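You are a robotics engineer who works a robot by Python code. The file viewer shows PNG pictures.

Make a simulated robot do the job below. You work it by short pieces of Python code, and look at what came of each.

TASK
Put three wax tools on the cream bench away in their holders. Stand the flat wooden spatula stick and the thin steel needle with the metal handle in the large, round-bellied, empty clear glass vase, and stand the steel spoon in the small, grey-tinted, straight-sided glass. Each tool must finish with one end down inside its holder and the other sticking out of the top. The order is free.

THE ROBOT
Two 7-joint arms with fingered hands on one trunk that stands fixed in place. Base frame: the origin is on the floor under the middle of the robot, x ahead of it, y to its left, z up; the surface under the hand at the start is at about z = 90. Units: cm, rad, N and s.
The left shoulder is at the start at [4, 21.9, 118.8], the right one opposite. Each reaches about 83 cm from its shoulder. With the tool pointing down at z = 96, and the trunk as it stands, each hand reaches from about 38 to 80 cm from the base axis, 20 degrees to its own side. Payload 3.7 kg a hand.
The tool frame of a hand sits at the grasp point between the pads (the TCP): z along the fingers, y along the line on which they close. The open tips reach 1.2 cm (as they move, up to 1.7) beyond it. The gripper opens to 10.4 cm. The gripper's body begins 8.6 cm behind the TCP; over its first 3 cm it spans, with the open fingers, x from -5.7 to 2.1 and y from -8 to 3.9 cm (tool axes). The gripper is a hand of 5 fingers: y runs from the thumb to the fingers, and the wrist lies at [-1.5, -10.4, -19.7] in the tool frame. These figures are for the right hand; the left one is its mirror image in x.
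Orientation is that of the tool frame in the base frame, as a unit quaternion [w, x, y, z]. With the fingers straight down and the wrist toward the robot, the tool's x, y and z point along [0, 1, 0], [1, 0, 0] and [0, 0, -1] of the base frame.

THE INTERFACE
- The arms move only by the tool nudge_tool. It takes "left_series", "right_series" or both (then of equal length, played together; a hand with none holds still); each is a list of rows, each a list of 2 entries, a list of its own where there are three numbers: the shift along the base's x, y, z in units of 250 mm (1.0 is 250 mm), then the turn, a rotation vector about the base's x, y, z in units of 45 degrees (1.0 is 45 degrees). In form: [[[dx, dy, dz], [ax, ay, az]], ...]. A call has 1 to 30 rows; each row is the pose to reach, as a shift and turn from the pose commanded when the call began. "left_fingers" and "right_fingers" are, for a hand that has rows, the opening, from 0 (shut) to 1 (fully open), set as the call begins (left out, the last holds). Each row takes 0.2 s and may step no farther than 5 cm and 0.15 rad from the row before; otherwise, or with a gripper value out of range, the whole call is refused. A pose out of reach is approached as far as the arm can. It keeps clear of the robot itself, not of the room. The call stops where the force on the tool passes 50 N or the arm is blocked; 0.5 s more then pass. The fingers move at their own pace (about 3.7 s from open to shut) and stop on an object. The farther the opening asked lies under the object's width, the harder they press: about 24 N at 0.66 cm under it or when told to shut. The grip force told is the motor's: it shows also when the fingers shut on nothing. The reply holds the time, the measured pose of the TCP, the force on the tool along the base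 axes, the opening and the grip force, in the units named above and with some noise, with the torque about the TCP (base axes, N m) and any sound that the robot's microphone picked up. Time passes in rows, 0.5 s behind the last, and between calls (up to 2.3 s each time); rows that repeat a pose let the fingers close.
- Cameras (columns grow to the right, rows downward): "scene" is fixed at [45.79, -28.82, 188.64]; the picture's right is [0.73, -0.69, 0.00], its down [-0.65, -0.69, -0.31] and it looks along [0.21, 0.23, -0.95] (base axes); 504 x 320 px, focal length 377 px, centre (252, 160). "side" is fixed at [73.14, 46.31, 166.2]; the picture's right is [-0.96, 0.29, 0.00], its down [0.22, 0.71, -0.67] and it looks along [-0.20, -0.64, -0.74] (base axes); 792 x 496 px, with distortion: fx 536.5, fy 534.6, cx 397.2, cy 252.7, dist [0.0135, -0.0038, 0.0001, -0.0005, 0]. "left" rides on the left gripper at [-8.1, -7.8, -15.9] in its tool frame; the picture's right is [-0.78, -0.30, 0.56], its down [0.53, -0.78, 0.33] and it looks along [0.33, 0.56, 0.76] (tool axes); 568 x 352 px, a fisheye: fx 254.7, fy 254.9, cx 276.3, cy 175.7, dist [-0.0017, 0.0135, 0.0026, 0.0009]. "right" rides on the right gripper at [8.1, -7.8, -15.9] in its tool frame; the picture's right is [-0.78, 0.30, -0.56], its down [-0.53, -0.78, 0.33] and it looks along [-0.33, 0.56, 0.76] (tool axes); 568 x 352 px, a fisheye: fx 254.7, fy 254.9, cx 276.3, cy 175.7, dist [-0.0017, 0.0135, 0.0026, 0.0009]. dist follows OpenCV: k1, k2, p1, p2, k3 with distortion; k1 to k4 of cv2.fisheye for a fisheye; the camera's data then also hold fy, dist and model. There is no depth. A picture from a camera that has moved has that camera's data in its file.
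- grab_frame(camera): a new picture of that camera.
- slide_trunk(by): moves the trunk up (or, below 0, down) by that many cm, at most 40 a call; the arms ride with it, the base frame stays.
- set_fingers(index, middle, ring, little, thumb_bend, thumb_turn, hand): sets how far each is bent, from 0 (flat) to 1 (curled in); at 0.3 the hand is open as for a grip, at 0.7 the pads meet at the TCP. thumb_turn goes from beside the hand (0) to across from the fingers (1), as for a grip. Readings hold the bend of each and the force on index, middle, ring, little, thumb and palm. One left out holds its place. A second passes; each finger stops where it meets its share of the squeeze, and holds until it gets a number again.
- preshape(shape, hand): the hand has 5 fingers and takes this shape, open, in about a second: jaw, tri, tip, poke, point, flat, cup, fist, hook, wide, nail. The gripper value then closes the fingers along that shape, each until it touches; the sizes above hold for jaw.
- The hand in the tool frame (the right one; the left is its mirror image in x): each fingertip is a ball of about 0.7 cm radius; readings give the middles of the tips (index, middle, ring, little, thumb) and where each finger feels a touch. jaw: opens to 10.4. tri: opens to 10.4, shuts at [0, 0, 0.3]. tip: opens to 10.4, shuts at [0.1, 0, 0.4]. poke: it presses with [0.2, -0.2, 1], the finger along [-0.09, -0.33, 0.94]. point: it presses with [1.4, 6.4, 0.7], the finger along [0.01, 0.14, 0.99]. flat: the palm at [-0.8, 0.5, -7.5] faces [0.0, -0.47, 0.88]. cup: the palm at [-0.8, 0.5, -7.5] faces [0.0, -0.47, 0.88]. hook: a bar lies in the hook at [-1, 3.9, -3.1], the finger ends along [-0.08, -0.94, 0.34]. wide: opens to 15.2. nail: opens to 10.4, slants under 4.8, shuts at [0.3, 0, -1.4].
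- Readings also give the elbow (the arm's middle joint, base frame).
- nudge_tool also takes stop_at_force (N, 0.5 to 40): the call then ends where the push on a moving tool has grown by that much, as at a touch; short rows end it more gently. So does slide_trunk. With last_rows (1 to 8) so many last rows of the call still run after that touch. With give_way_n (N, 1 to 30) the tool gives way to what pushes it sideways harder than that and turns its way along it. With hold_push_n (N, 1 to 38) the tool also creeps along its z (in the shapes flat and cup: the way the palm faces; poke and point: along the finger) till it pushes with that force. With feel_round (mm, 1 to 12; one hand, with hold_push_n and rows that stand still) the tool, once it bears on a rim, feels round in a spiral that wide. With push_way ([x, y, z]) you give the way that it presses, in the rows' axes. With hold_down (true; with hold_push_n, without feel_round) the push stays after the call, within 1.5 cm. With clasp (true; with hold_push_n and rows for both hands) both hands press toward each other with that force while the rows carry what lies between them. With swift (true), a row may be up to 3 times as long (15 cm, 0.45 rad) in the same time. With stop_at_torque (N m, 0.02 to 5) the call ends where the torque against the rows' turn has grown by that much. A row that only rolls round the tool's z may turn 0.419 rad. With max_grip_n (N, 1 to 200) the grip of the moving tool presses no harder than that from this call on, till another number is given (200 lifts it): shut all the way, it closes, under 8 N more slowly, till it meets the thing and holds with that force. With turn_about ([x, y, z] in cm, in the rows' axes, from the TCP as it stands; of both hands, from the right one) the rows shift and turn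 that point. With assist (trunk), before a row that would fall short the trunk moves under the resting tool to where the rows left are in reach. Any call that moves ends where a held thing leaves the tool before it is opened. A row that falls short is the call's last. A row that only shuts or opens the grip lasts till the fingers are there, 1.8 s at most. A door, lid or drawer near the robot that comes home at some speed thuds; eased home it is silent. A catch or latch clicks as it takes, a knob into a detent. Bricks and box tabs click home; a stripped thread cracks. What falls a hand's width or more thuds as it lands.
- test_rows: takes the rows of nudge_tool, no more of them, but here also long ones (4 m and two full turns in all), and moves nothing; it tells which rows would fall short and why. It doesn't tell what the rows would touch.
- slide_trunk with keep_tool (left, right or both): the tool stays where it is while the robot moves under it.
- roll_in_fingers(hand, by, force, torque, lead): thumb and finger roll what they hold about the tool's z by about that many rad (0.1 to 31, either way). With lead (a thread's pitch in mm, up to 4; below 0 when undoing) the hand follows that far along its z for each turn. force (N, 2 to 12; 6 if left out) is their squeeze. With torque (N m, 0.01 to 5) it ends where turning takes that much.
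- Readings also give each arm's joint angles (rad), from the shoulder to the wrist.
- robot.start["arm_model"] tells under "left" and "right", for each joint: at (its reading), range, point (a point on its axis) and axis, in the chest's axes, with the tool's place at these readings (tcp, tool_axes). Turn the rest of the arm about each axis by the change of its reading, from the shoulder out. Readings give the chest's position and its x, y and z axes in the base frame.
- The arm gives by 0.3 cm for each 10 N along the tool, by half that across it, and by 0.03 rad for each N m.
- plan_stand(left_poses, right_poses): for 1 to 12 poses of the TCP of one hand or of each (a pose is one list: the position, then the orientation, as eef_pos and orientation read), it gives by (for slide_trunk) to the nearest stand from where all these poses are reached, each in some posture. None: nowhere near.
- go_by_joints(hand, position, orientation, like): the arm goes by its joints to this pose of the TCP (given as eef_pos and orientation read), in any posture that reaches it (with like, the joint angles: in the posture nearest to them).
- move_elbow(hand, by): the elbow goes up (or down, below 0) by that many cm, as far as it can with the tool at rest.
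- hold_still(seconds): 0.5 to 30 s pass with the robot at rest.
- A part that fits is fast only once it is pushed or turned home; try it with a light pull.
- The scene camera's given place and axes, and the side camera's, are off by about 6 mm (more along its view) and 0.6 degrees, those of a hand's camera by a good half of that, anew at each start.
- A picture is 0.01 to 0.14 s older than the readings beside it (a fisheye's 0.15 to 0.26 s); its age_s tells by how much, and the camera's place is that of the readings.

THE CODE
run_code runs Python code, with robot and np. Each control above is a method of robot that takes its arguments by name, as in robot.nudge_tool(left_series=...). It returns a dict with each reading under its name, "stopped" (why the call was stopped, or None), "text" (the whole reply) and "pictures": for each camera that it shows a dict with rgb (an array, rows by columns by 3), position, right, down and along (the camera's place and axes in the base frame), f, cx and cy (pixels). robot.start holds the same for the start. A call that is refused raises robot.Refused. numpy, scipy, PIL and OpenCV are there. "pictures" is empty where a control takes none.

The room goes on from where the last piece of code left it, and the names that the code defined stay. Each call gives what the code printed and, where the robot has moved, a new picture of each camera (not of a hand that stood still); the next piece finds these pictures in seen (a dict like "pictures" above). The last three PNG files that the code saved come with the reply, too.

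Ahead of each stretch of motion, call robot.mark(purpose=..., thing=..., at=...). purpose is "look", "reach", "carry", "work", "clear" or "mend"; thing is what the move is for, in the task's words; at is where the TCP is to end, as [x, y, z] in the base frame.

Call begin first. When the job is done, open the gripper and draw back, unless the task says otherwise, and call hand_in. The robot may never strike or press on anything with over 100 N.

Request:
begin()

```text
The code runs in /workdir/runs/start0.
time_s: 0.0
left_eef_pos: [53.11, 9.23, 118.27]
left_orientation: [-0.002, 0.707, 0.707, 0.0]
left_force: [-0.3, 0.6, 0.5]
left_ft_torque: [0.0, -0.02, 0.0]
left_opening: 10.36
left_grasp_force: 0.0
left_shape: jaw
left_bend: [0.3, 0.3, 0.3, 0.3, 0.3, 0.97]
left_finger forces: [0.0, 0.1, 0.1, 0.1, 0.0, 0.1]
left_fingertips: [[-0.58, 5.78, 0.27], [1.05, 5.87, 0.41], [2.84, 5.97, 0.0], [4.31, 5.67, -1.86], [0.03, -5.83, 0.26]]
left_joint angles: [1.751, 0.483, -1.175, 1.651, 1.169, -1.756, 1.047]
left_elbow: [32.41, 35.16, 124.92]
right_eef_pos: [41.69, -31.09, 110.26]
right_orientation: [-0.001, 0.707, 0.707, 0.001]
right_force: [-0.2, 0.4, -0.3]
right_ft_torque: [-0.01, -0.01, 0.04]
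right_opening: 10.34
right_grasp_force: 0.0
right_shape: jaw
right_bend: [0.3, 0.3, 0.3, 0.3, 0.3, 0.97]
right_finger forces: [0.0, 0.0, 0.0, 0.0, 0.0, 0.0]
right_fingertips: [[0.64, 5.8, 0.25], [-1.15, 5.91, 0.37], [-2.79, 5.98, 0.07], [-4.33, 5.67, -1.82], [0.04, -5.87, 0.22]]
right_joint angles: [-0.052, 2.194, 0.154, 2.206, 1.627, -0.794, 0.888]
right_elbow: [6.97, -47.44, 137.42]
trunk travel left (down, up): [-42.5, 4.6]
chest position: [0.28, -0.03, 118.74]
chest axes: [[1.0, 0.0, -0.0019], [0.0, 1.0, 0.001], [0.0019, -0.001, 1.0]]
at 0 s; pictures: scene, right, left, side
```

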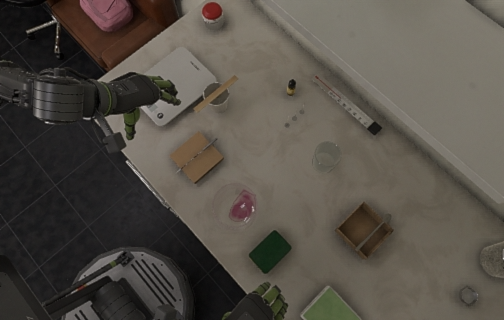

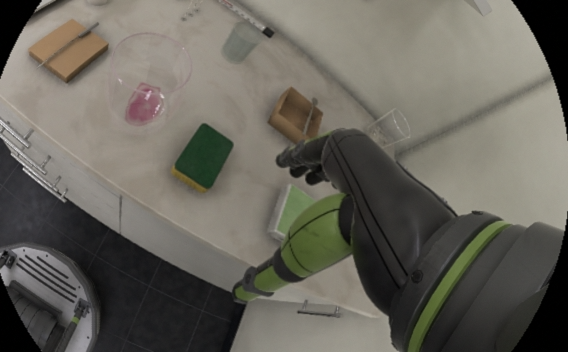

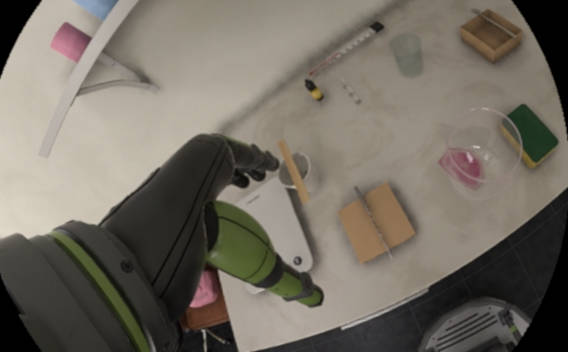

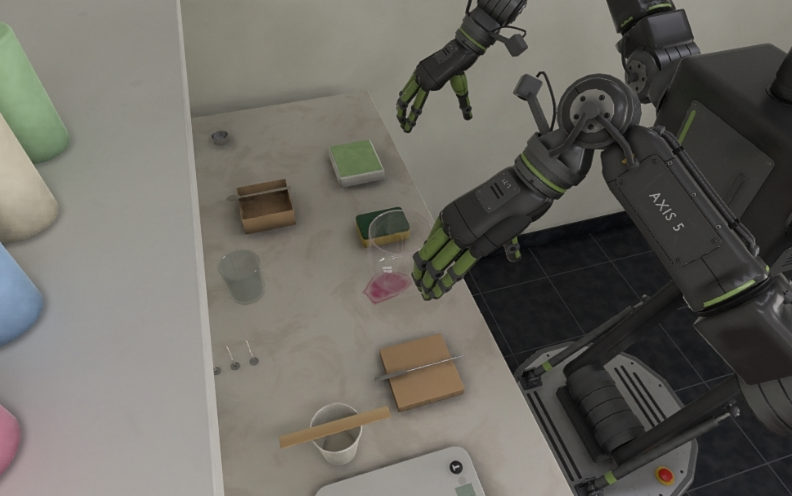

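```python
from PIL import Image
import cv2, json
P=robot.start['pictures']
for k,v in P.items():
    print(k,{a:(b if a!='rgb' else b.shape) for a,b in v.items()})
print(robot.start['arm_model'])
def up(img,box,s,name):
    x0,y0,x1,y1=box
    im=Image.fromarray(img[y0:y1,x0:x1]).resize(((x1-x0)*s,(y1-y0)*s),Image.BICUBIC)
    im.save(name)
up(P['scene']['rgb'],(0,0,504,320),3,'a.png')
up(P['side']['rgb'],(180,80,560,496),3,'b.png')
up(P['right']['rgb'],(0,0,568,352),3,'c.png')
```

```text
scene {'position': array([ 45.79, -28.82, 188.64]), 'right': array([ 0.7272, -0.6864,  0.    ]), 'down': array([-0.6527, -0.6915, -0.3095]), 'along': array([ 0.2124,  0.225 , -0.9509]), 'f': 377.2, 'cx': 252.0, 'cy': 160.0, 'age_s': 0.03, 'rgb': (320, 504, 3)}
right {'position': array([ 33.89, -22.98, 126.01]), 'right': array([ 0.2954, -0.7778,  0.5548]), 'down': array([-0.7776, -0.5331, -0.3334]), 'along': array([ 0.5551, -0.3328, -0.7623]), 'f': 254.7, 'cx': 276.3, 'cy': 175.7, 'fy': 254.9, 'dist': array([-0.0017,  0.0135,  0.0026,  0.0009]), 'model': 'fisheye', 'age_s': 0.211, 'rgb': (352, 568, 3)}
left {'position': array([ 45.21,   1.2 , 134.03]), 'right': array([-0.2961, -0.7759, -0.5569]), 'down': array([-0.7771,  0.5348, -0.3318]), 'along': array([ 0.5553,  0.3345, -0.7614]), 'f': 254.7, 'cx': 276.3, 'cy': 175.7, 'fy': 254.9, 'dist': array([-0.0017,  0.0135,  0.0026,  0.0009]), 'model': 'fisheye', 'age_s': 0.189, 'rgb': (352, 568, 3)}
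side {'position': array([ 73.14,  46.31, 166.2 ]), 'right': array([-0.9564,  0.2919,  0.    ]), 'down': array([ 0.2163,  0.7086, -0.6717]), 'along': array([-0.1961, -0.6424, -0.7409]), 'f': 536.5, 'cx': 397.2, 'cy': 252.7, 'fy': 534.6, 'dist': array([ 0.0135, -0.0038,  0.0001, -0.0005,  0.    ]), 'model': 'radial', 'age_s': 0.018, 'rgb': (496, 792, 3)}
{'left': {'at': [1.75091, 0.48381, -1.17496, 1.65143, 1.16885, -1.75493, 1.04772], 'range': [[-1.15192, 2.96706], [-0.40143, 2.56563], [-2.56563, 2.56563], [0.03491, 2.51327], [-2.86234, 2.86234], [-2.00713, 2.00713], [-3.00197, 3.00197]], 'point': [[3.78, 15.18, 0.05], [3.78, 22.03, 0.04], [12.06, 26.46, 1.56], [32.1, 35.16, 6.03], [36.52, 27.98, 10.57], [42.12, 11.03, 19.4], [45.44, 11.03, 15.02]], 'axis': [[0.0, -1.0, 0.001], [-0.181, 0.001, 0.9835], [-0.8706, -0.4653, -0.1597], [0.3434, -0.3422, -0.8746], [-0.281, 0.8512, -0.4434], [-0.6905, -0.5001, -0.5226], [-0.6039, 0.0007, 0.7971]], 'slides': [False, False, False, False, False, False, False], 'tcp': [52.61, 9.51, -0.3], 'tool_axes': [[-0.0001, 1.0, -0.001], [1.0, 0.0001, 0.0026], [0.0026, -0.001, -1.0]]}, 'right': {'at': [-0.05166, 2.1944, 0.15376, 2.20662, 1.62595, -0.79482, 0.8882], 'range': [[-1.15192, 2.96706], [-0.40143, 2.56563], [-2.56563, 2.56563], [0.03491, 2.51327], [-2.86234, 2.86234], [-2.00713, 2.00713], [-3.00197, 3.00197]], 'point': [[3.78, -14.95, 0.08], [3.78, -21.8, 0.09], [4.05, -29.52, 5.65], [6.68, -47.35, 18.76], [15.24, -43.36, 17.11], [30.8, -32.34, 11.4], [34.13, -32.34, 7.02]], 'axis': [[0.0, -1.0, 0.001], [-0.9988, 0.0001, 0.0497], [0.029, -0.8112, 0.5841], [-0.1131, 0.5779, 0.8082], [0.7819, 0.5537, -0.2865], [0.6184, -0.6305, 0.4691], [0.6041, -0.0003, -0.7969]], 'slides': [False, False, False, False, False, False, False], 'tcp': [41.3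, -30.84, -8.29], 'tool_axes': [[-0.0001, 1.0, -0.0005], [1.0, 0.0001, 0.0029], [0.0029, -0.0005, -1.0]]}}
at 0 s; pictures: a.png, b.png, c.png
```

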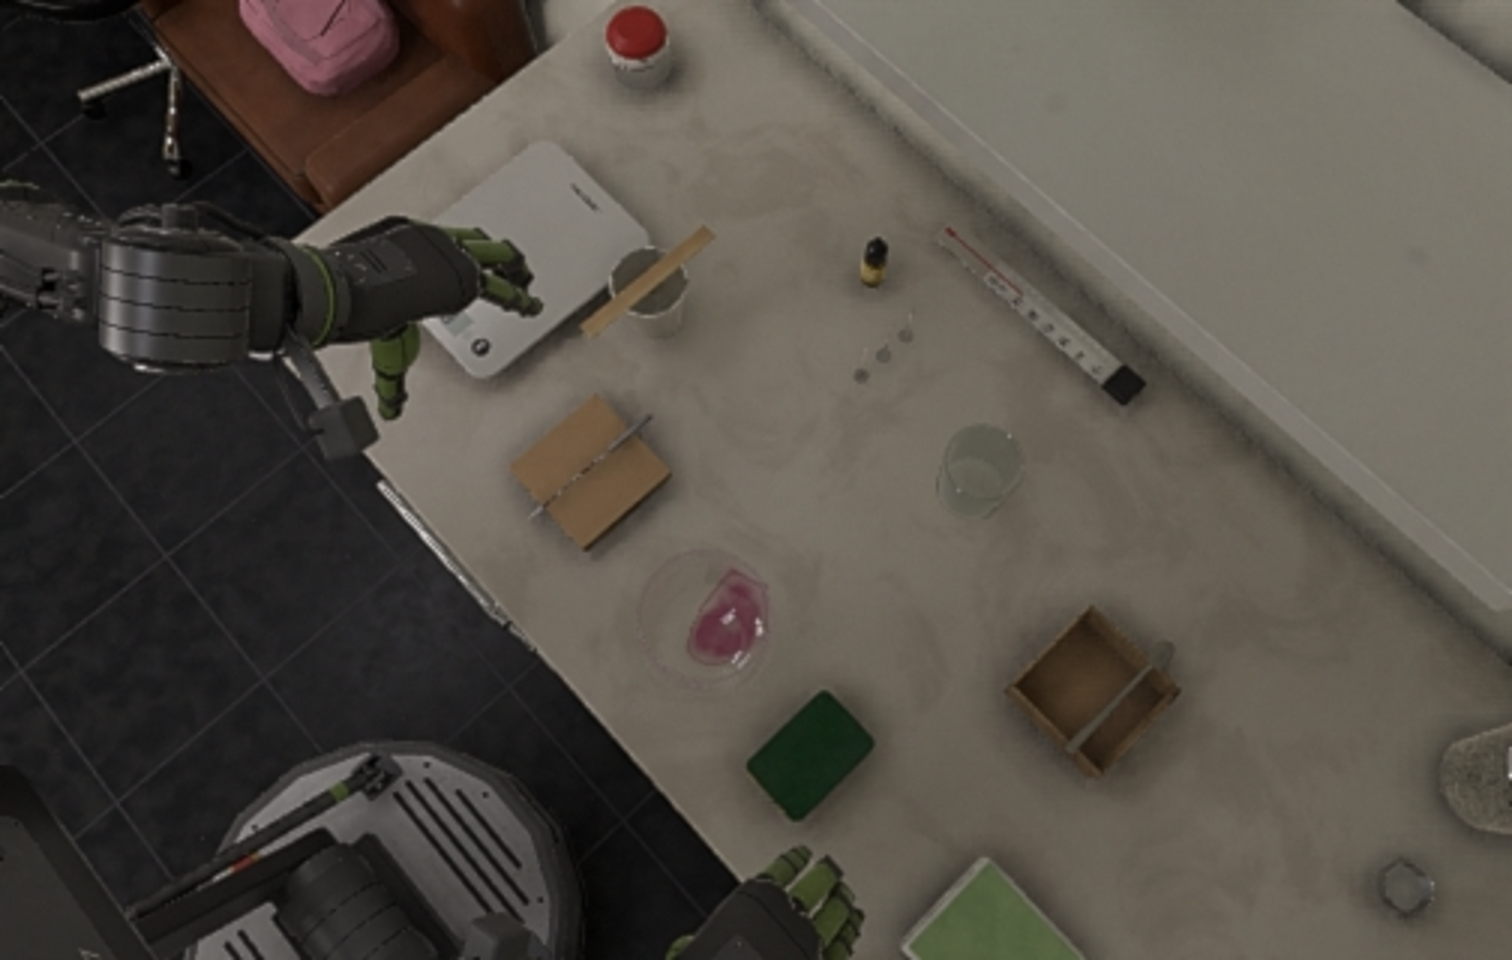

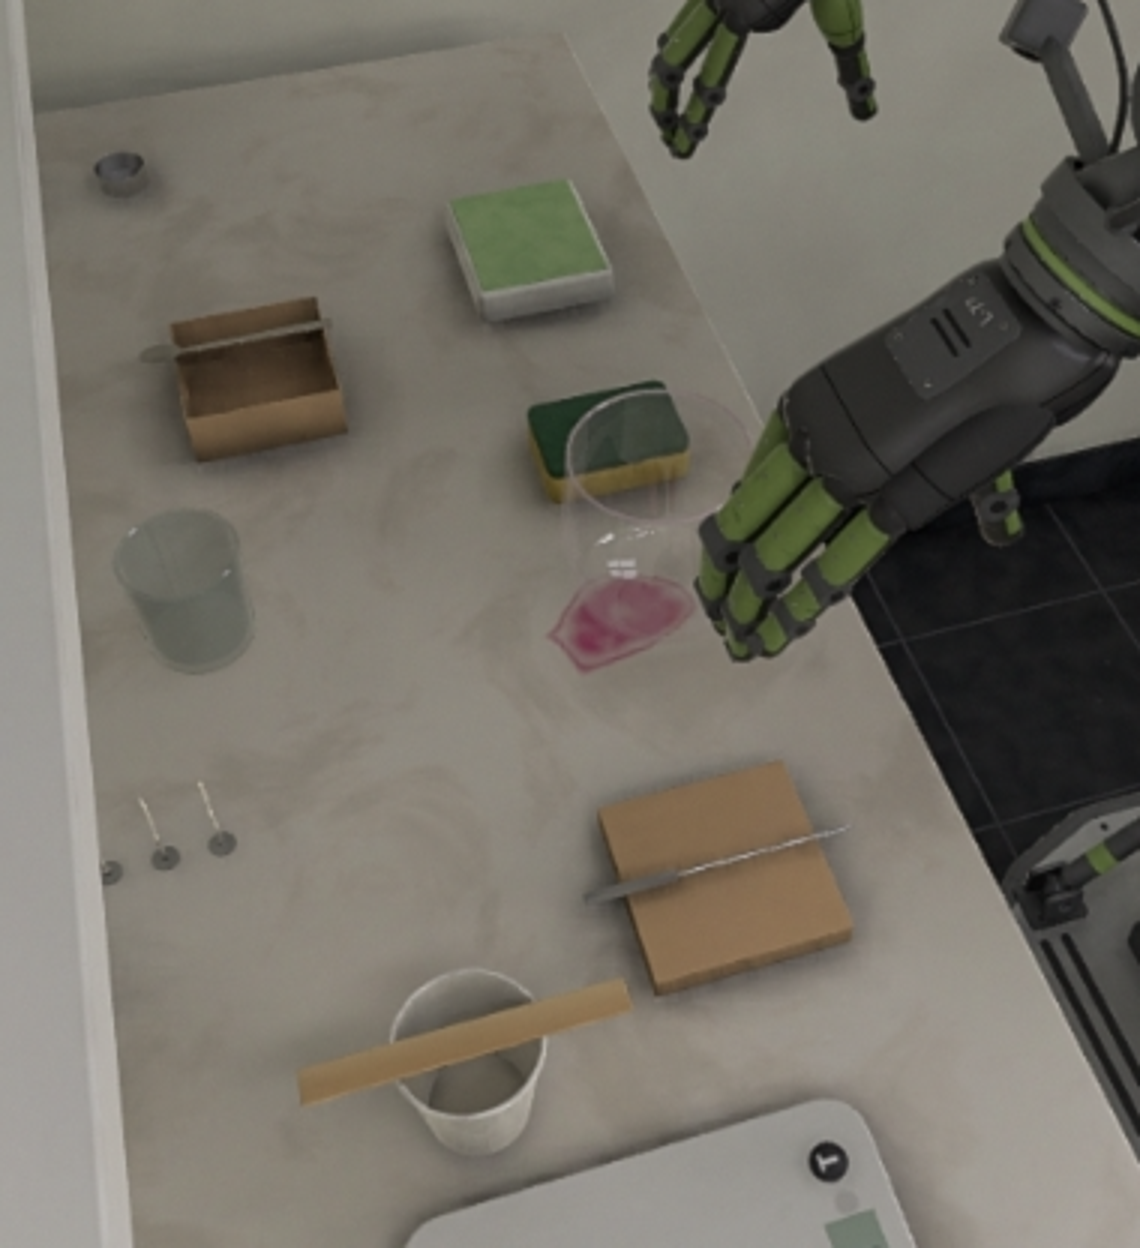

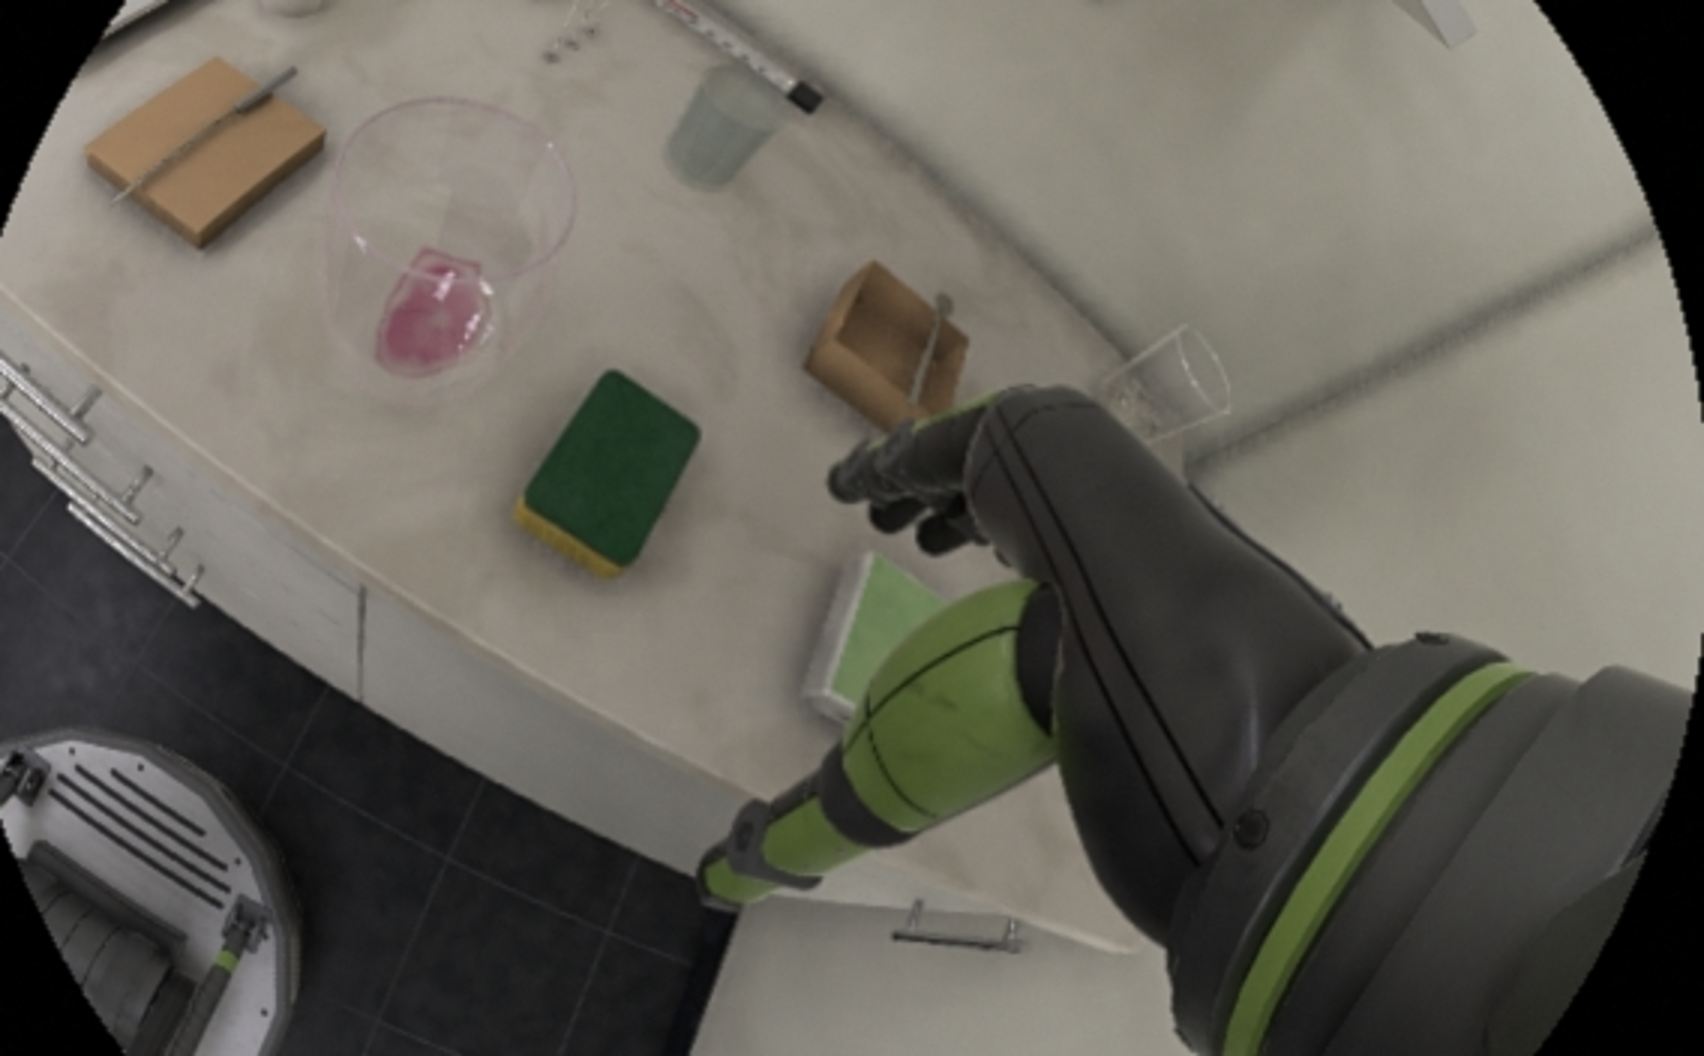

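```python
def avg(cam,n=8):
    fr=[]
    for i in range(n):
        r=robot.grab_frame(camera=cam)
        p=r['pictures'][cam]
        fr.append(p['rgb'].astype(float))
    p=dict(p); p['rgb']=np.clip(np.mean(fr,0),0,255).astype(np.uint8); p['fl']=np.mean(fr,0)
    return p
A={c:avg(c) for c in ['scene','side','left','right']}
from PIL import ImageDraw
def zoom(p,box,s,name=None,gain=None,pts=None,step=10):
    img=p['fl'] if 'fl' in p else p['rgb'].astype(float)
    x0,y0,x1,y1=box
    c=img[y0:y1,x0:x1]
    if gain:
        lo,hi=np.percentile(c,gain[0]),np.percentile(c,gain[1])
        c=(c-lo)/(hi-lo)*255
    c=cv2.resize(c,((x1-x0)*s,(y1-y0)*s),interpolation=cv2.INTER_CUBIC)
    im=Image.fromarray(np.clip(c,0,255).astype(np.uint8))
    d=ImageDraw.Draw(im)
    for x in range((x0//step+1)*step,x1,step):
        X=(x-x0+0.5)*s; d.line([(X,0),(X,8)],fill=(255,255,0)); d.text((X+2,8),str(x),fill=(255,255,0))
    for y in range((y0//step+1)*step,y1,step):
        Y=(y-y0+0.5)*s; d.line([(0,Y),(8,Y)],fill=(255,255,0)); d.text((10,Y-4),str(y),fill=(255,255,0))
    if pts is not None:
        for u,v in pts:
            X=(u-x0+0.5)*s;Y=(v-y0+0.5)*s
            d.ellipse([X-1.5,Y-1.5,X+1.5,Y+1.5],fill=(0,255,255))
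    if name: im.save(name)
    return im
zoom(A['scene'],(160,65,280,240),7,'a.png',gain=(0.5,99.9))
zoom(A['scene'],(295,130,405,265),9,'b.png',gain=(0.5,99.9))
zoom(A['left'],(260,0,568,280),5,'c.png',gain=(0.5,99.9),step=20)
```

```text
at 0 s; pictures: a.png, b.png, c.png
```

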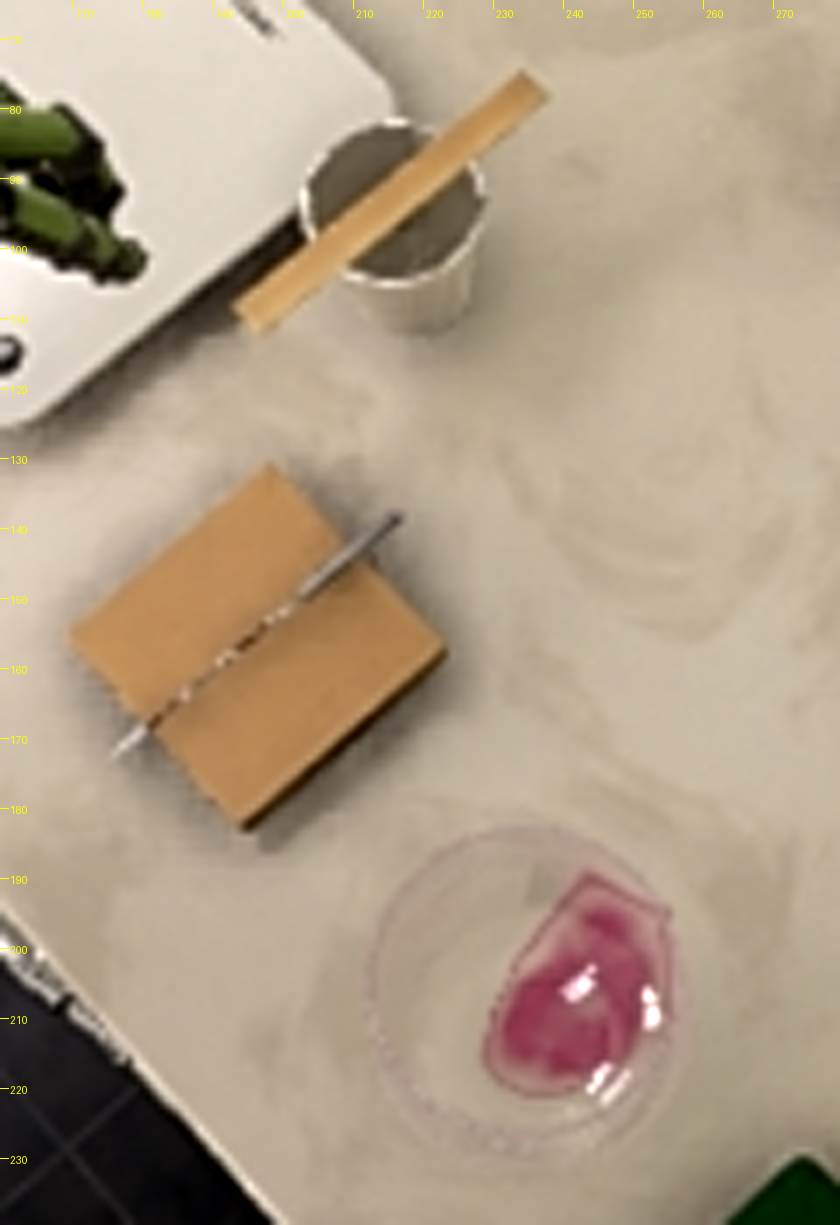

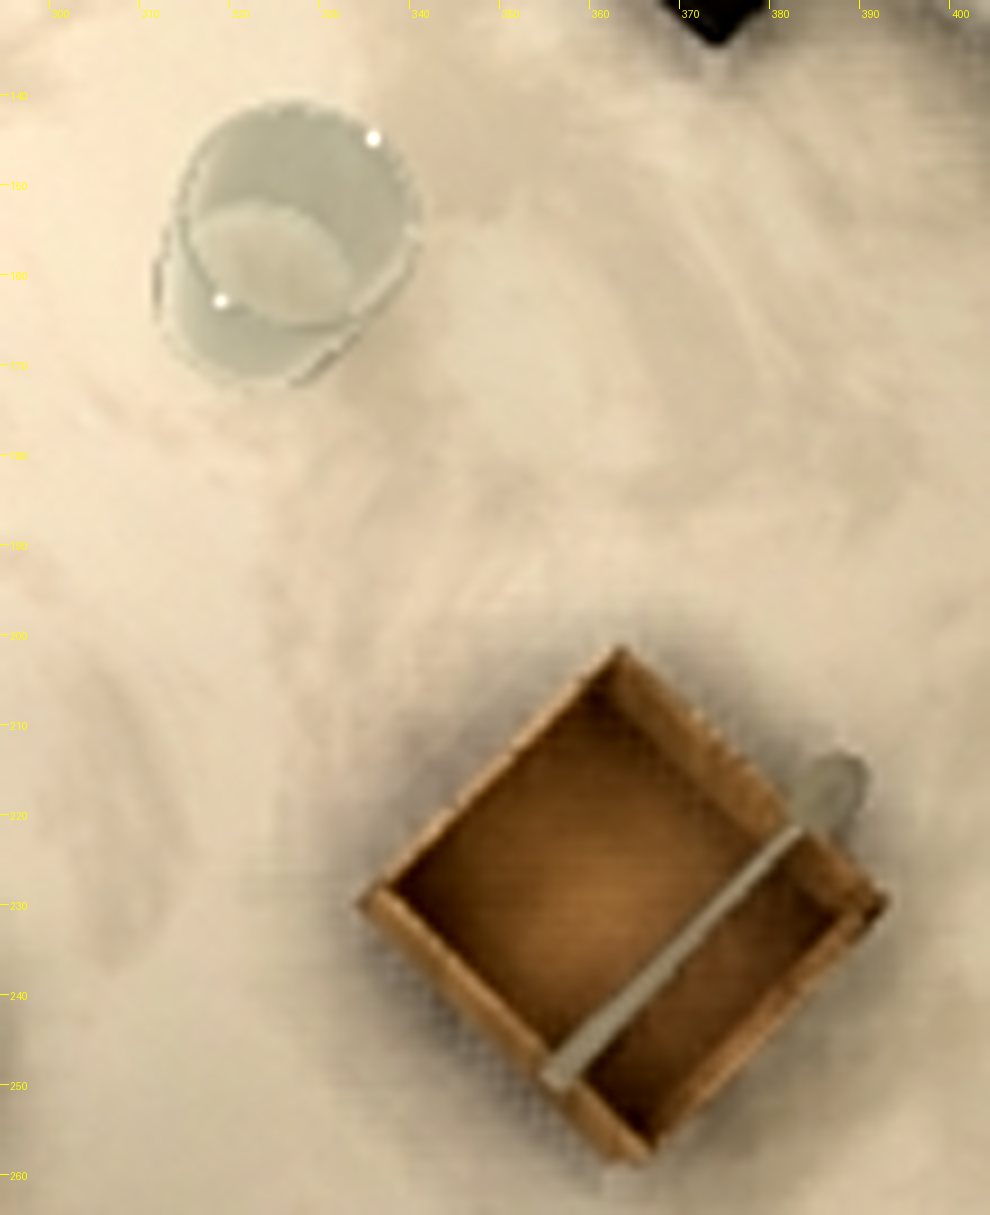

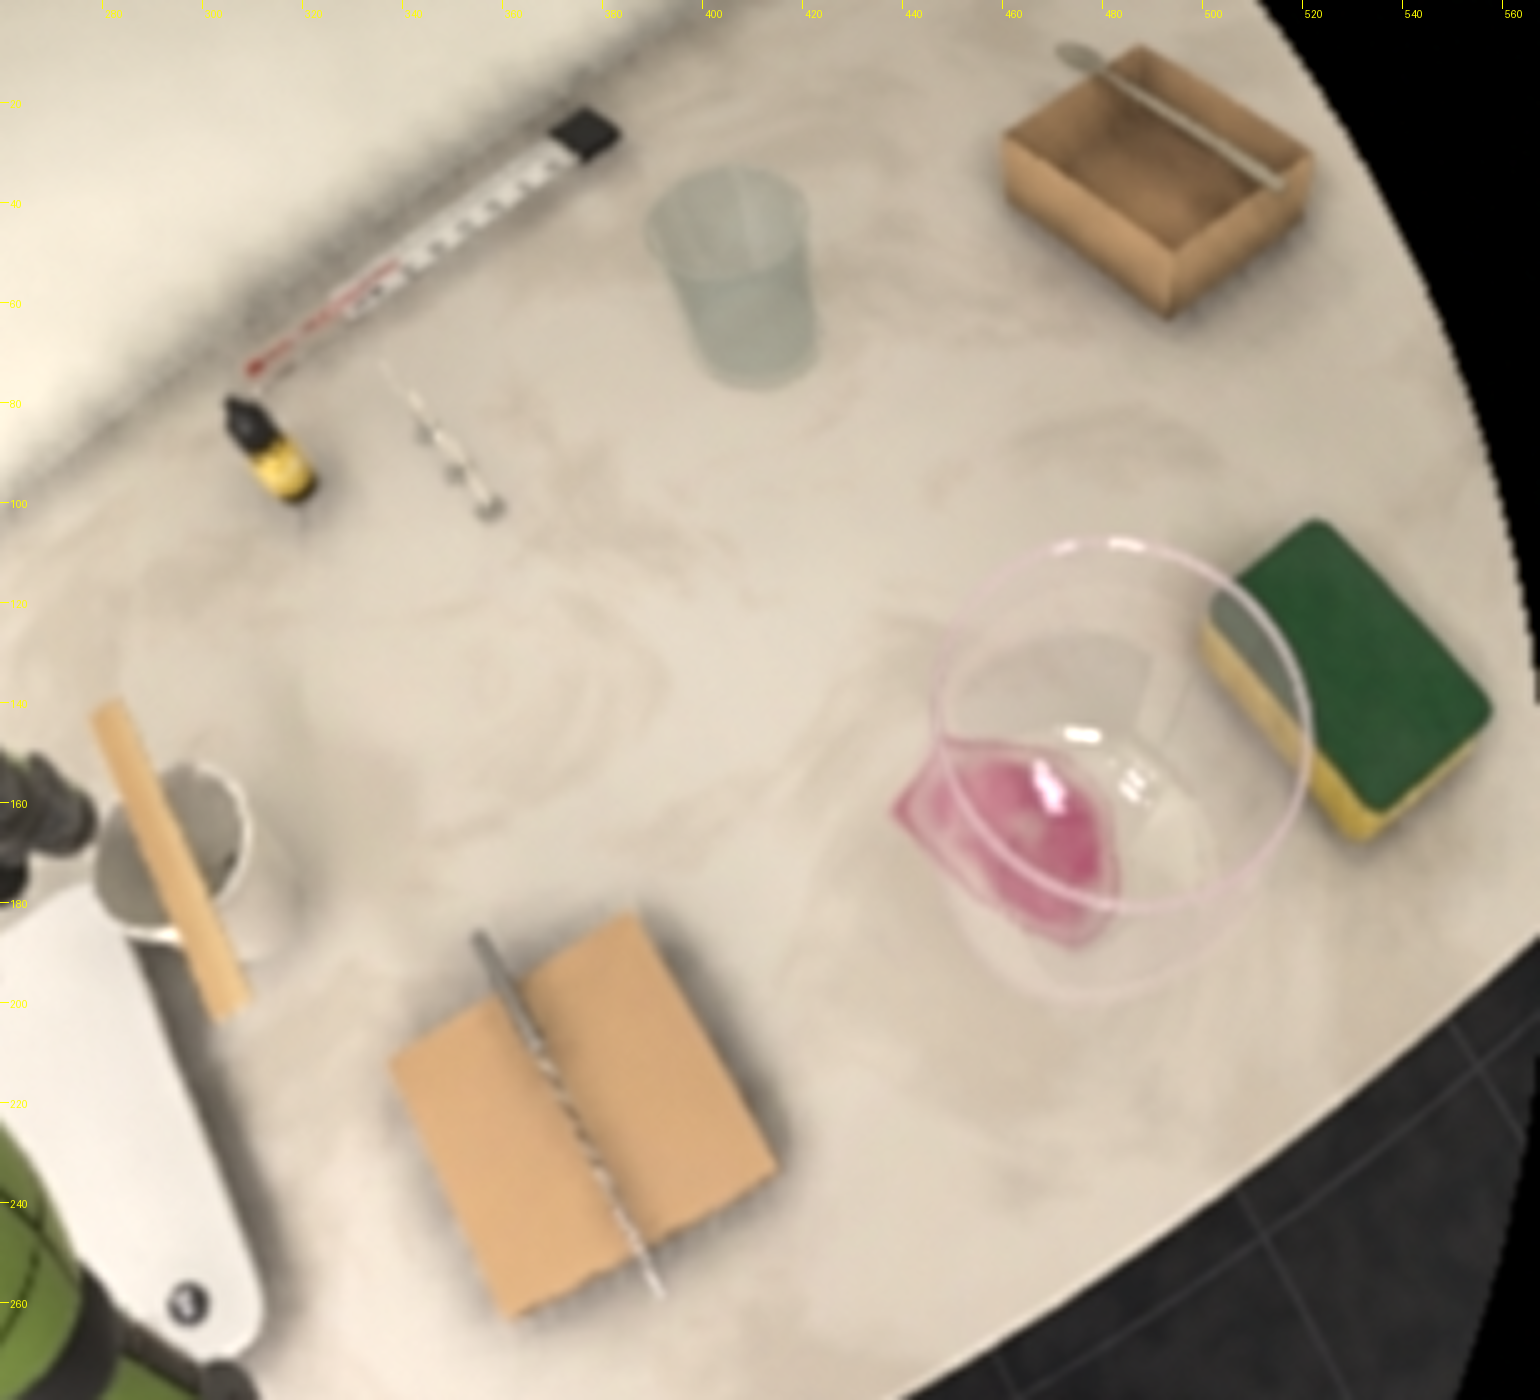

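```python
zoom(A['side'],(270,320,480,480),7,'a.png',gain=(0.5,99.9))
zoom(A['side'],(205,165,445,320),6,'b.png',gain=(0.5,99.9))
zoom(A['right'],(20,0,340,200),5,'c.png',gain=(0.5,99.9),step=20)
```

```text
at 0 s; pictures: a.png, b.png, c.png
```

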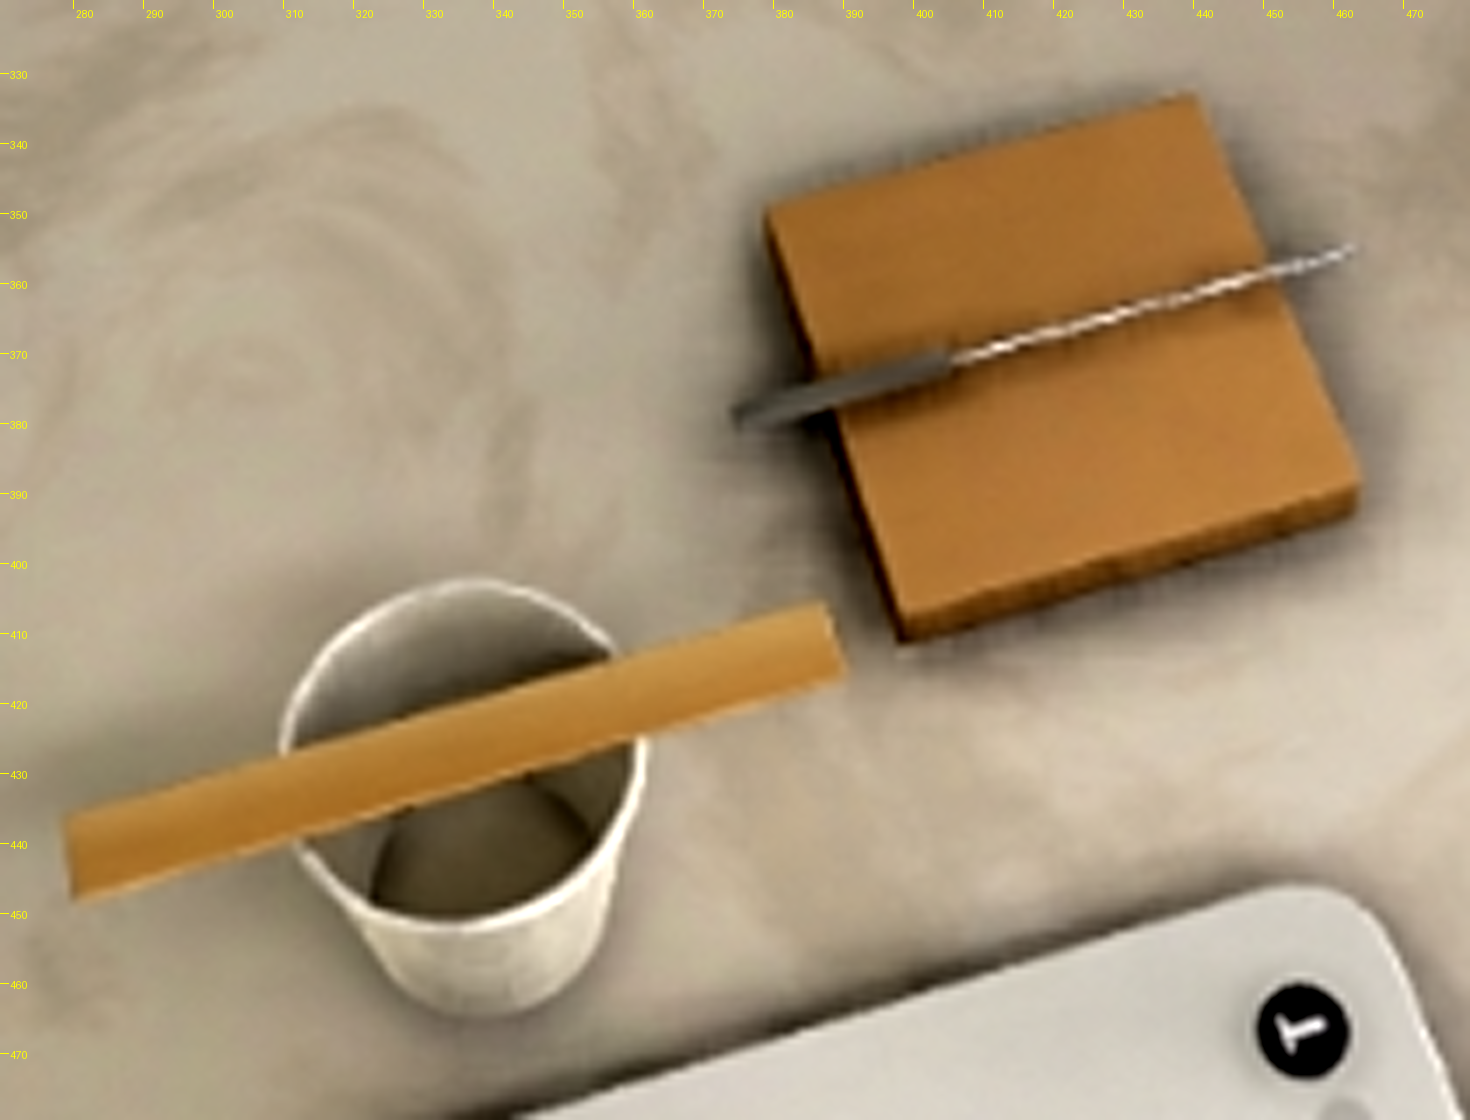

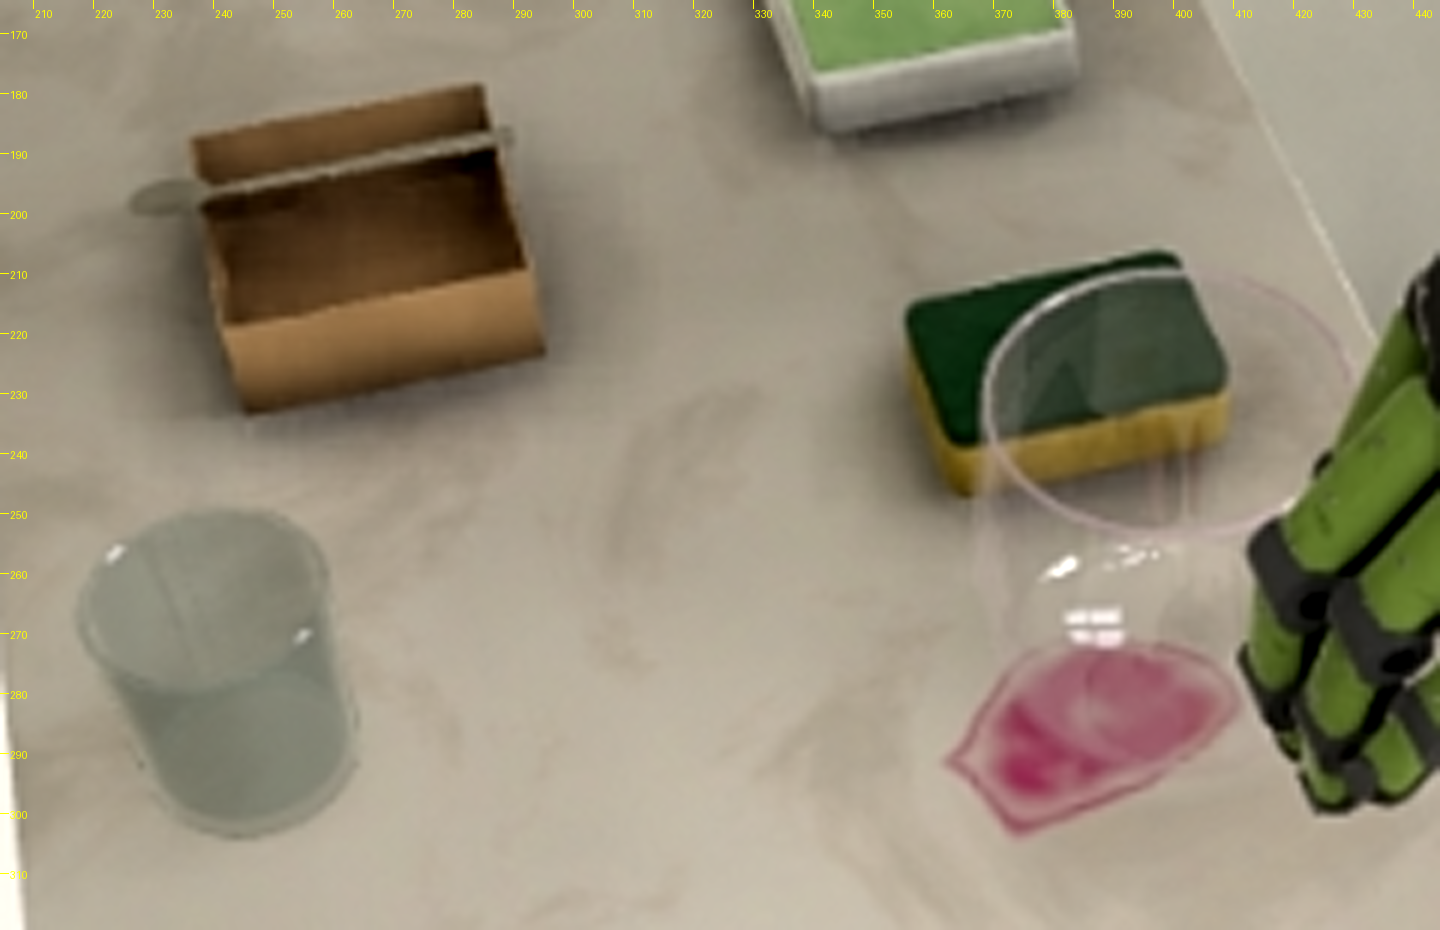

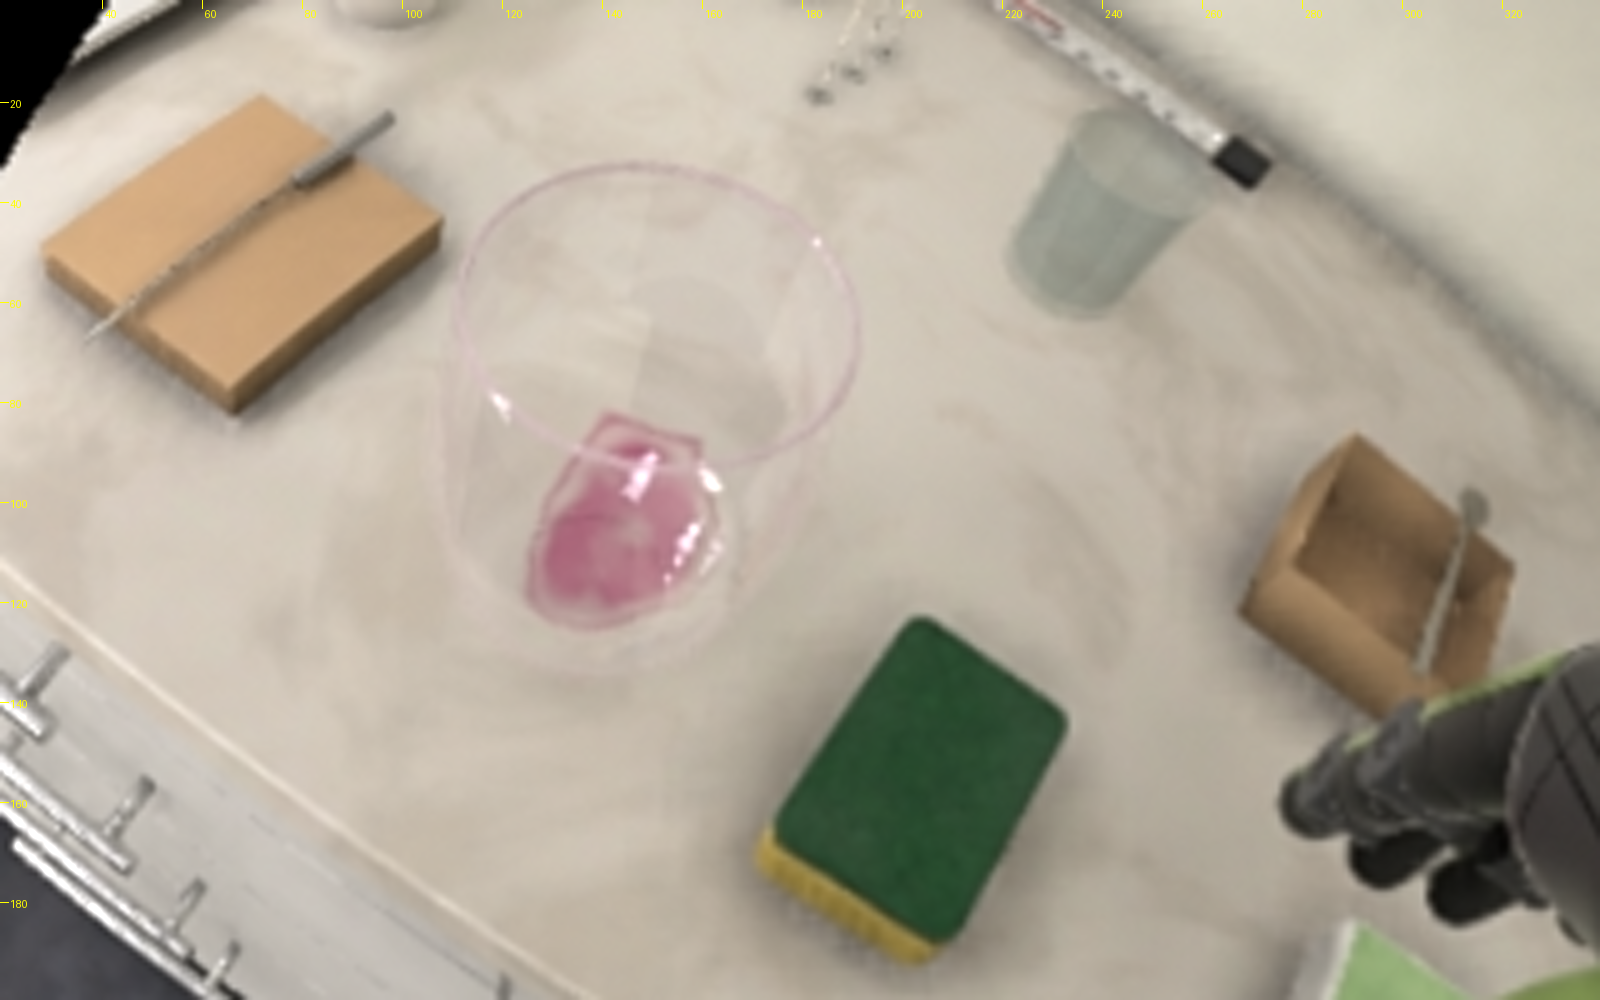

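```python
from scipy.spatial.transform import Rotation as Rot
from scipy.optimize import least_squares
def camR(p): return np.array([p['right'],p['down'],p['along']],float)
def proj(p,X,d=None):
    X=np.atleast_2d(np.array(X,float)); R=camR(p); c=np.array(p['position'],float)
    Y=(X-c)@R.T
    if d is not None:
        Y=(Y-d[:3])@Rot.from_rotvec(d[3:6]).as_matrix()
    m=p.get('model'); fx=p['f']; fy=p.get('fy',fx)
    if m=='fisheye':
        r=np.hypot(Y[:,0],Y[:,1]); th=np.arctan2(r,Y[:,2]); k=p['dist']
        td=th*(1+k[0]*th**2+k[1]*th**4+k[2]*th**6+k[3]*th**8)
        x=Y[:,0]/r*td; y=Y[:,1]/r*td
    else:
        x=Y[:,0]/Y[:,2]; y=Y[:,1]/Y[:,2]
        if m=='radial':
            k1,k2,p1,p2,k3=p['dist']; r2=x*x+y*y; g=1+k1*r2+k2*r2**2+k3*r2**3
            x,y=x*g+2*p1*x*y+p2*(r2+2*x*x), y*g+p1*(r2+2*y*y)+2*p2*x*y
    return np.stack([fx*x+p['cx']-OFF,fy*y+p['cy']-OFF],1)
OFF=0.5
def Z(o,s,d): return {k:(o[0]+v[0]/s-0.5,o[1]+v[1]/s-0.5) for k,v in d.items()}
obs={}
obs['scene']={**Z((160,65),7,dict(s_pp=(522,70),s_pm=(551,96),s_mp=(232,308),s_mm=(259,335),b_pp=(271,463),b_pm=(448,648),b_mm=(242,826),b_mp=(66,636),n_e=(400,516),n_s=(302,595),n_t=(112,756),p1=(590,871),p2=(670,912))),
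 **Z((295,130),9,dict(x_pp=(621,646),x_pm=(890,902),x_mm=(650,1158),x_mp=(378,886),xb_mp=(357,905),sp_b=(862,760),sp_h=(550,1085))),
 **Z((0,0),3,dict(w1=(861,376),w2=(884,355),w3=(906,335),cap=(1123,385),T=(481,347)))}
obs['left']=Z((260,0),5,dict(s_pp=(88,712),s_pm=(120,697),s_mp=(220,1024),s_mm=(254,1007),b_pp=(387,1063),b_pm=(631,910),b_mm=(779,1168),b_mp=(511,1321),n_e=(478,933),n_s=(537,1045),n_t=(662,1297),x_pp=(1003,137),x_pm=(1140,44),x_mm=(1313,153),x_mp=(1174,254),xb_mp=(1168,318),sp_b=(1057,47),sp_h=(1283,186),p1=(892,812),p2=(942,738),w1=(490,510),w2=(456,472),w3=(426,435),cap=(586,134),T=(188,1303)))
obs['side']={**Z((270,320),7,dict(s_pp=(75,902),s_pm=(63,820),s_mp=(848,678),s_mm=(824,600),b_pp=(900,615),b_pm=(765,207),b_mm=(1196,92),b_mp=(1363,480),bb_mp=(1356,514),n_e=(733,417),n_s=(950,361),n_t=(1356,250),T=(1303,1031))),
 **Z((205,165),6,dict(x_pp=(222,326),x_pm=(191,138),x_mm=(483,84),x_mp=(531,266),xb_mp=(546,353),sp_b=(128,205),sp_h=(513,135),p1=(1018,836),p2=(946,762))),
 **Z((180,80),3,dict(w1=(222,843),w2=(165,857),w3=(108,872)))}
obs['right']=Z((20,0),5,dict(b_pp=(261,95),b_pm=(444,218),b_mm=(229,387),b_mp=(41,249),bb_mp=(48,274),n_e=(393,117),n_s=(297,183),n_t=(86,339),x_pp=(1357,433),x_pm=(1516,567),x_mp=(1290,566),xb_mp=(1238,611),sp_b=(1475,488),sp_h=(1421,672),p1=(606,412),p2=(702,441),w1=(819,96),w2=(852,73),w3=(884,52),cap=(1242,163)))
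views=[(c,A[c],obs[c]) for c in obs]
cams=['scene','side','left','right']
def BA(views,verbose=True):
    names=sorted({k for v in views for k in v[2]})
    def res(x):
        D={c:x[6*i:6*i+6] for i,c in enumerate(cams)}; X=dict(zip(names,x[24:].reshape(-1,3))); r=[]
        for c,p,o in views:
            ks=list(o); r.append(((proj(p,[X[k] for k in ks],D[c])-np.array([o[k] for k in ks]))/0.4).ravel())
        for c in cams:
            s=1 if c in('scene','side') else 0.55
            r.append(D[c][:3]/(np.array([.35,.35,.55])*s)); r.append(D[c][3:]/(0.0065*s))
        return np.concatenate(r)
    x0=np.concatenate([np.zeros(24),np.tile([60,-5,93],len(names))])
    s=least_squares(res,x0,loss='soft_l1')
    D={c:s.x[6*i:6*i+6] for i,c in enumerate(cams)}; X=dict(zip(names,s.x[24:].reshape(-1,3)))
    if verbose:
        print('rms',np.sqrt(np.mean(s.fun**2))*0.4,s.cost)
        for c in cams: print(c,D[c][:3].round(2),np.degrees(D[c][3:]).round(2))
        for k in names: print(k,X[k].round(2))
    return D,X
np.set_printoptions(suppress=True,precision=3)
D,X=BA(views)
```

```text
rms 0.2477194324248805 30.874208819632162
scene [ 0.   -0.25  0.64] [ 0.1  -0.55 -0.13]
side [-0.2   0.39  0.47] [ 0.09  0.24 -0.09]
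left [-0.08 -0.08 -0.08] [ 0.07 -0.37  0.01]
right [ 0.02  0.32 -0.31] [ 0.12  0.12 -0.  ]
T [57.28 22.3  91.71]
b_mm [51.59  1.04 91.37]
b_mp [51.55 11.42 91.2 ]
b_pm [62.13  1.03 91.24]
b_pp [62.12 11.53 91.26]
bb_mp [51.64 11.53 89.88]
cap [ 98.59 -21.22  90.37]
n_e [64.34  6.24 91.74]
n_s [59.42  6.28 91.67]
n_t [49.74  6.32 91.74]
p1 [60.21 -8.97 89.82]
p2 [ 61.49 -12.3   89.74]
s_mm [64.26 13.47 96.9 ]
s_mp [64.31 15.03 96.73]
s_pm [79.23 13.47 96.82]
s_pp [79.26 15.09 96.87]
sp_b [ 82.06 -39.55  93.88]
sp_h [ 69.3  -39.64  93.92]
w1 [81.75 -3.64 89.82]
w2 [84.73 -3.59 89.87]
w3 [87.69 -3.56 89.89]
x_mm [ 69.87 -42.81  93.57]
x_mp [ 69.82 -32.93  93.77]
x_pm [ 79.75 -42.84  93.56]
x_pp [ 79.7  -33.05  93.65]
xb_mp [ 69.9  -32.96  89.91]
at 0 s; pictures: none, as the robot has not moved
```

```python
def ZL(o,s,l): return np.array([(o[0]+v[0]/s-0.5,o[1]+v[1]/s-0.5) for v in l])
def circ(c,r,n=720):
    t=np.linspace(0,2*np.pi,n,endpoint=False); return np.stack([c[0]+r*np.cos(t),c[1]+r*np.sin(t),np.full(n,c[2])],1)
def fitcirc(ob,x0):
    def res(x):
        r=[]
        for c,p,pts in ob:
            q=proj(p,circ(x[:3],x[3],360),D[c]).astype(np.float32).reshape(-1,1,2)
            qq=proj(p,circ(x[:3],x[3],360),D[c])
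            for u in pts:
                i=np.argmin(np.linalg.norm(qq-u,axis=1)); t=qq[(i+1)%360]-qq[i-1]; t/=np.linalg.norm(t)
                r.append(t[0]*(u-qq[i])[1]-t[1]*(u-qq[i])[0])
        return np.array(r)
    s=least_squares(res,x0); print(s.x.round(2),np.abs(s.fun).max().round(2)); return s.x
vase=fitcirc([('scene',A['scene'],ZL((160,65),7,[(370,990),(520,826),(672,985),(520,1143)])),
('left',A['left'],ZL((260,0),5,[(937,715),(1110,541),(1310,730),(1140,910),(1000,860),(1240,590)])),
('side',A['side'],ZL((205,165),6,[(987,400),(1150,271),(1180,537),(1050,303),(1050,505),(1340,350)])),
('right',A['right'],ZL((20,0),5,[(460,305),(630,164),(860,335),(690,468),(817,241),(500,403),(520,200)]))],[55,-12,103,5])
glass=fitcirc([('scene',A['scene'],ZL((295,130),9,[(180,220),(295,101),(422,225),(310,333)])),
('left',A['left'],ZL((260,0),5,[(645,225),(735,166),(809,215),(720,280)])),
('side',A['side'],ZL((205,165),6,[(77,612),(225,508),(330,585),(180,695)]))],[80,-18,98,3])
gb=fitcirc([('scene',A['scene'],ZL((295,130),9,[(153,290),(260,390),(190,365)])),
('left',A['left'],ZL((260,0),5,[(760,388),(818,340),(705,365)])),
('side',A['side'],ZL((205,165),6,[(245,838),(358,750),(165,808)])),
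('right',A['right'],ZL((20,0),5,[(1007,260),(1080,320),(1030,302)]))],[80,-18,90,3])
cup=fitcirc([('scene',A['scene'],ZL((160,65),7,[(303,205),(392,120),(485,200),(395,283)])),
('left',A['left'],ZL((260,0),5,[(249,830),(200,763),(150,935)])),
('side',A['side'],ZL((270,320),7,[(285,745),(470,580),(641,750),(450,928)]))],[72,14,97,3])
zoom(A['left'],(0,0,300,220),5,'a.png',step=20)
zoom(A['side'],(0,0,400,496),2,'b.png',step=50)
zoom(A['scene'],(230,0,504,320),4,'c.png',step=20,gain=(0.5,99.9))
```

```text
[ 54.39 -12.79 102.64   5.12] 1.29
[ 81.12 -18.35  97.08   3.46] 0.35
[ 81.09 -18.34  89.81   2.93] 0.69
[71.76 14.25 96.77  3.45] 0.59
at 0 s; pictures: a.png, b.png, c.png
```

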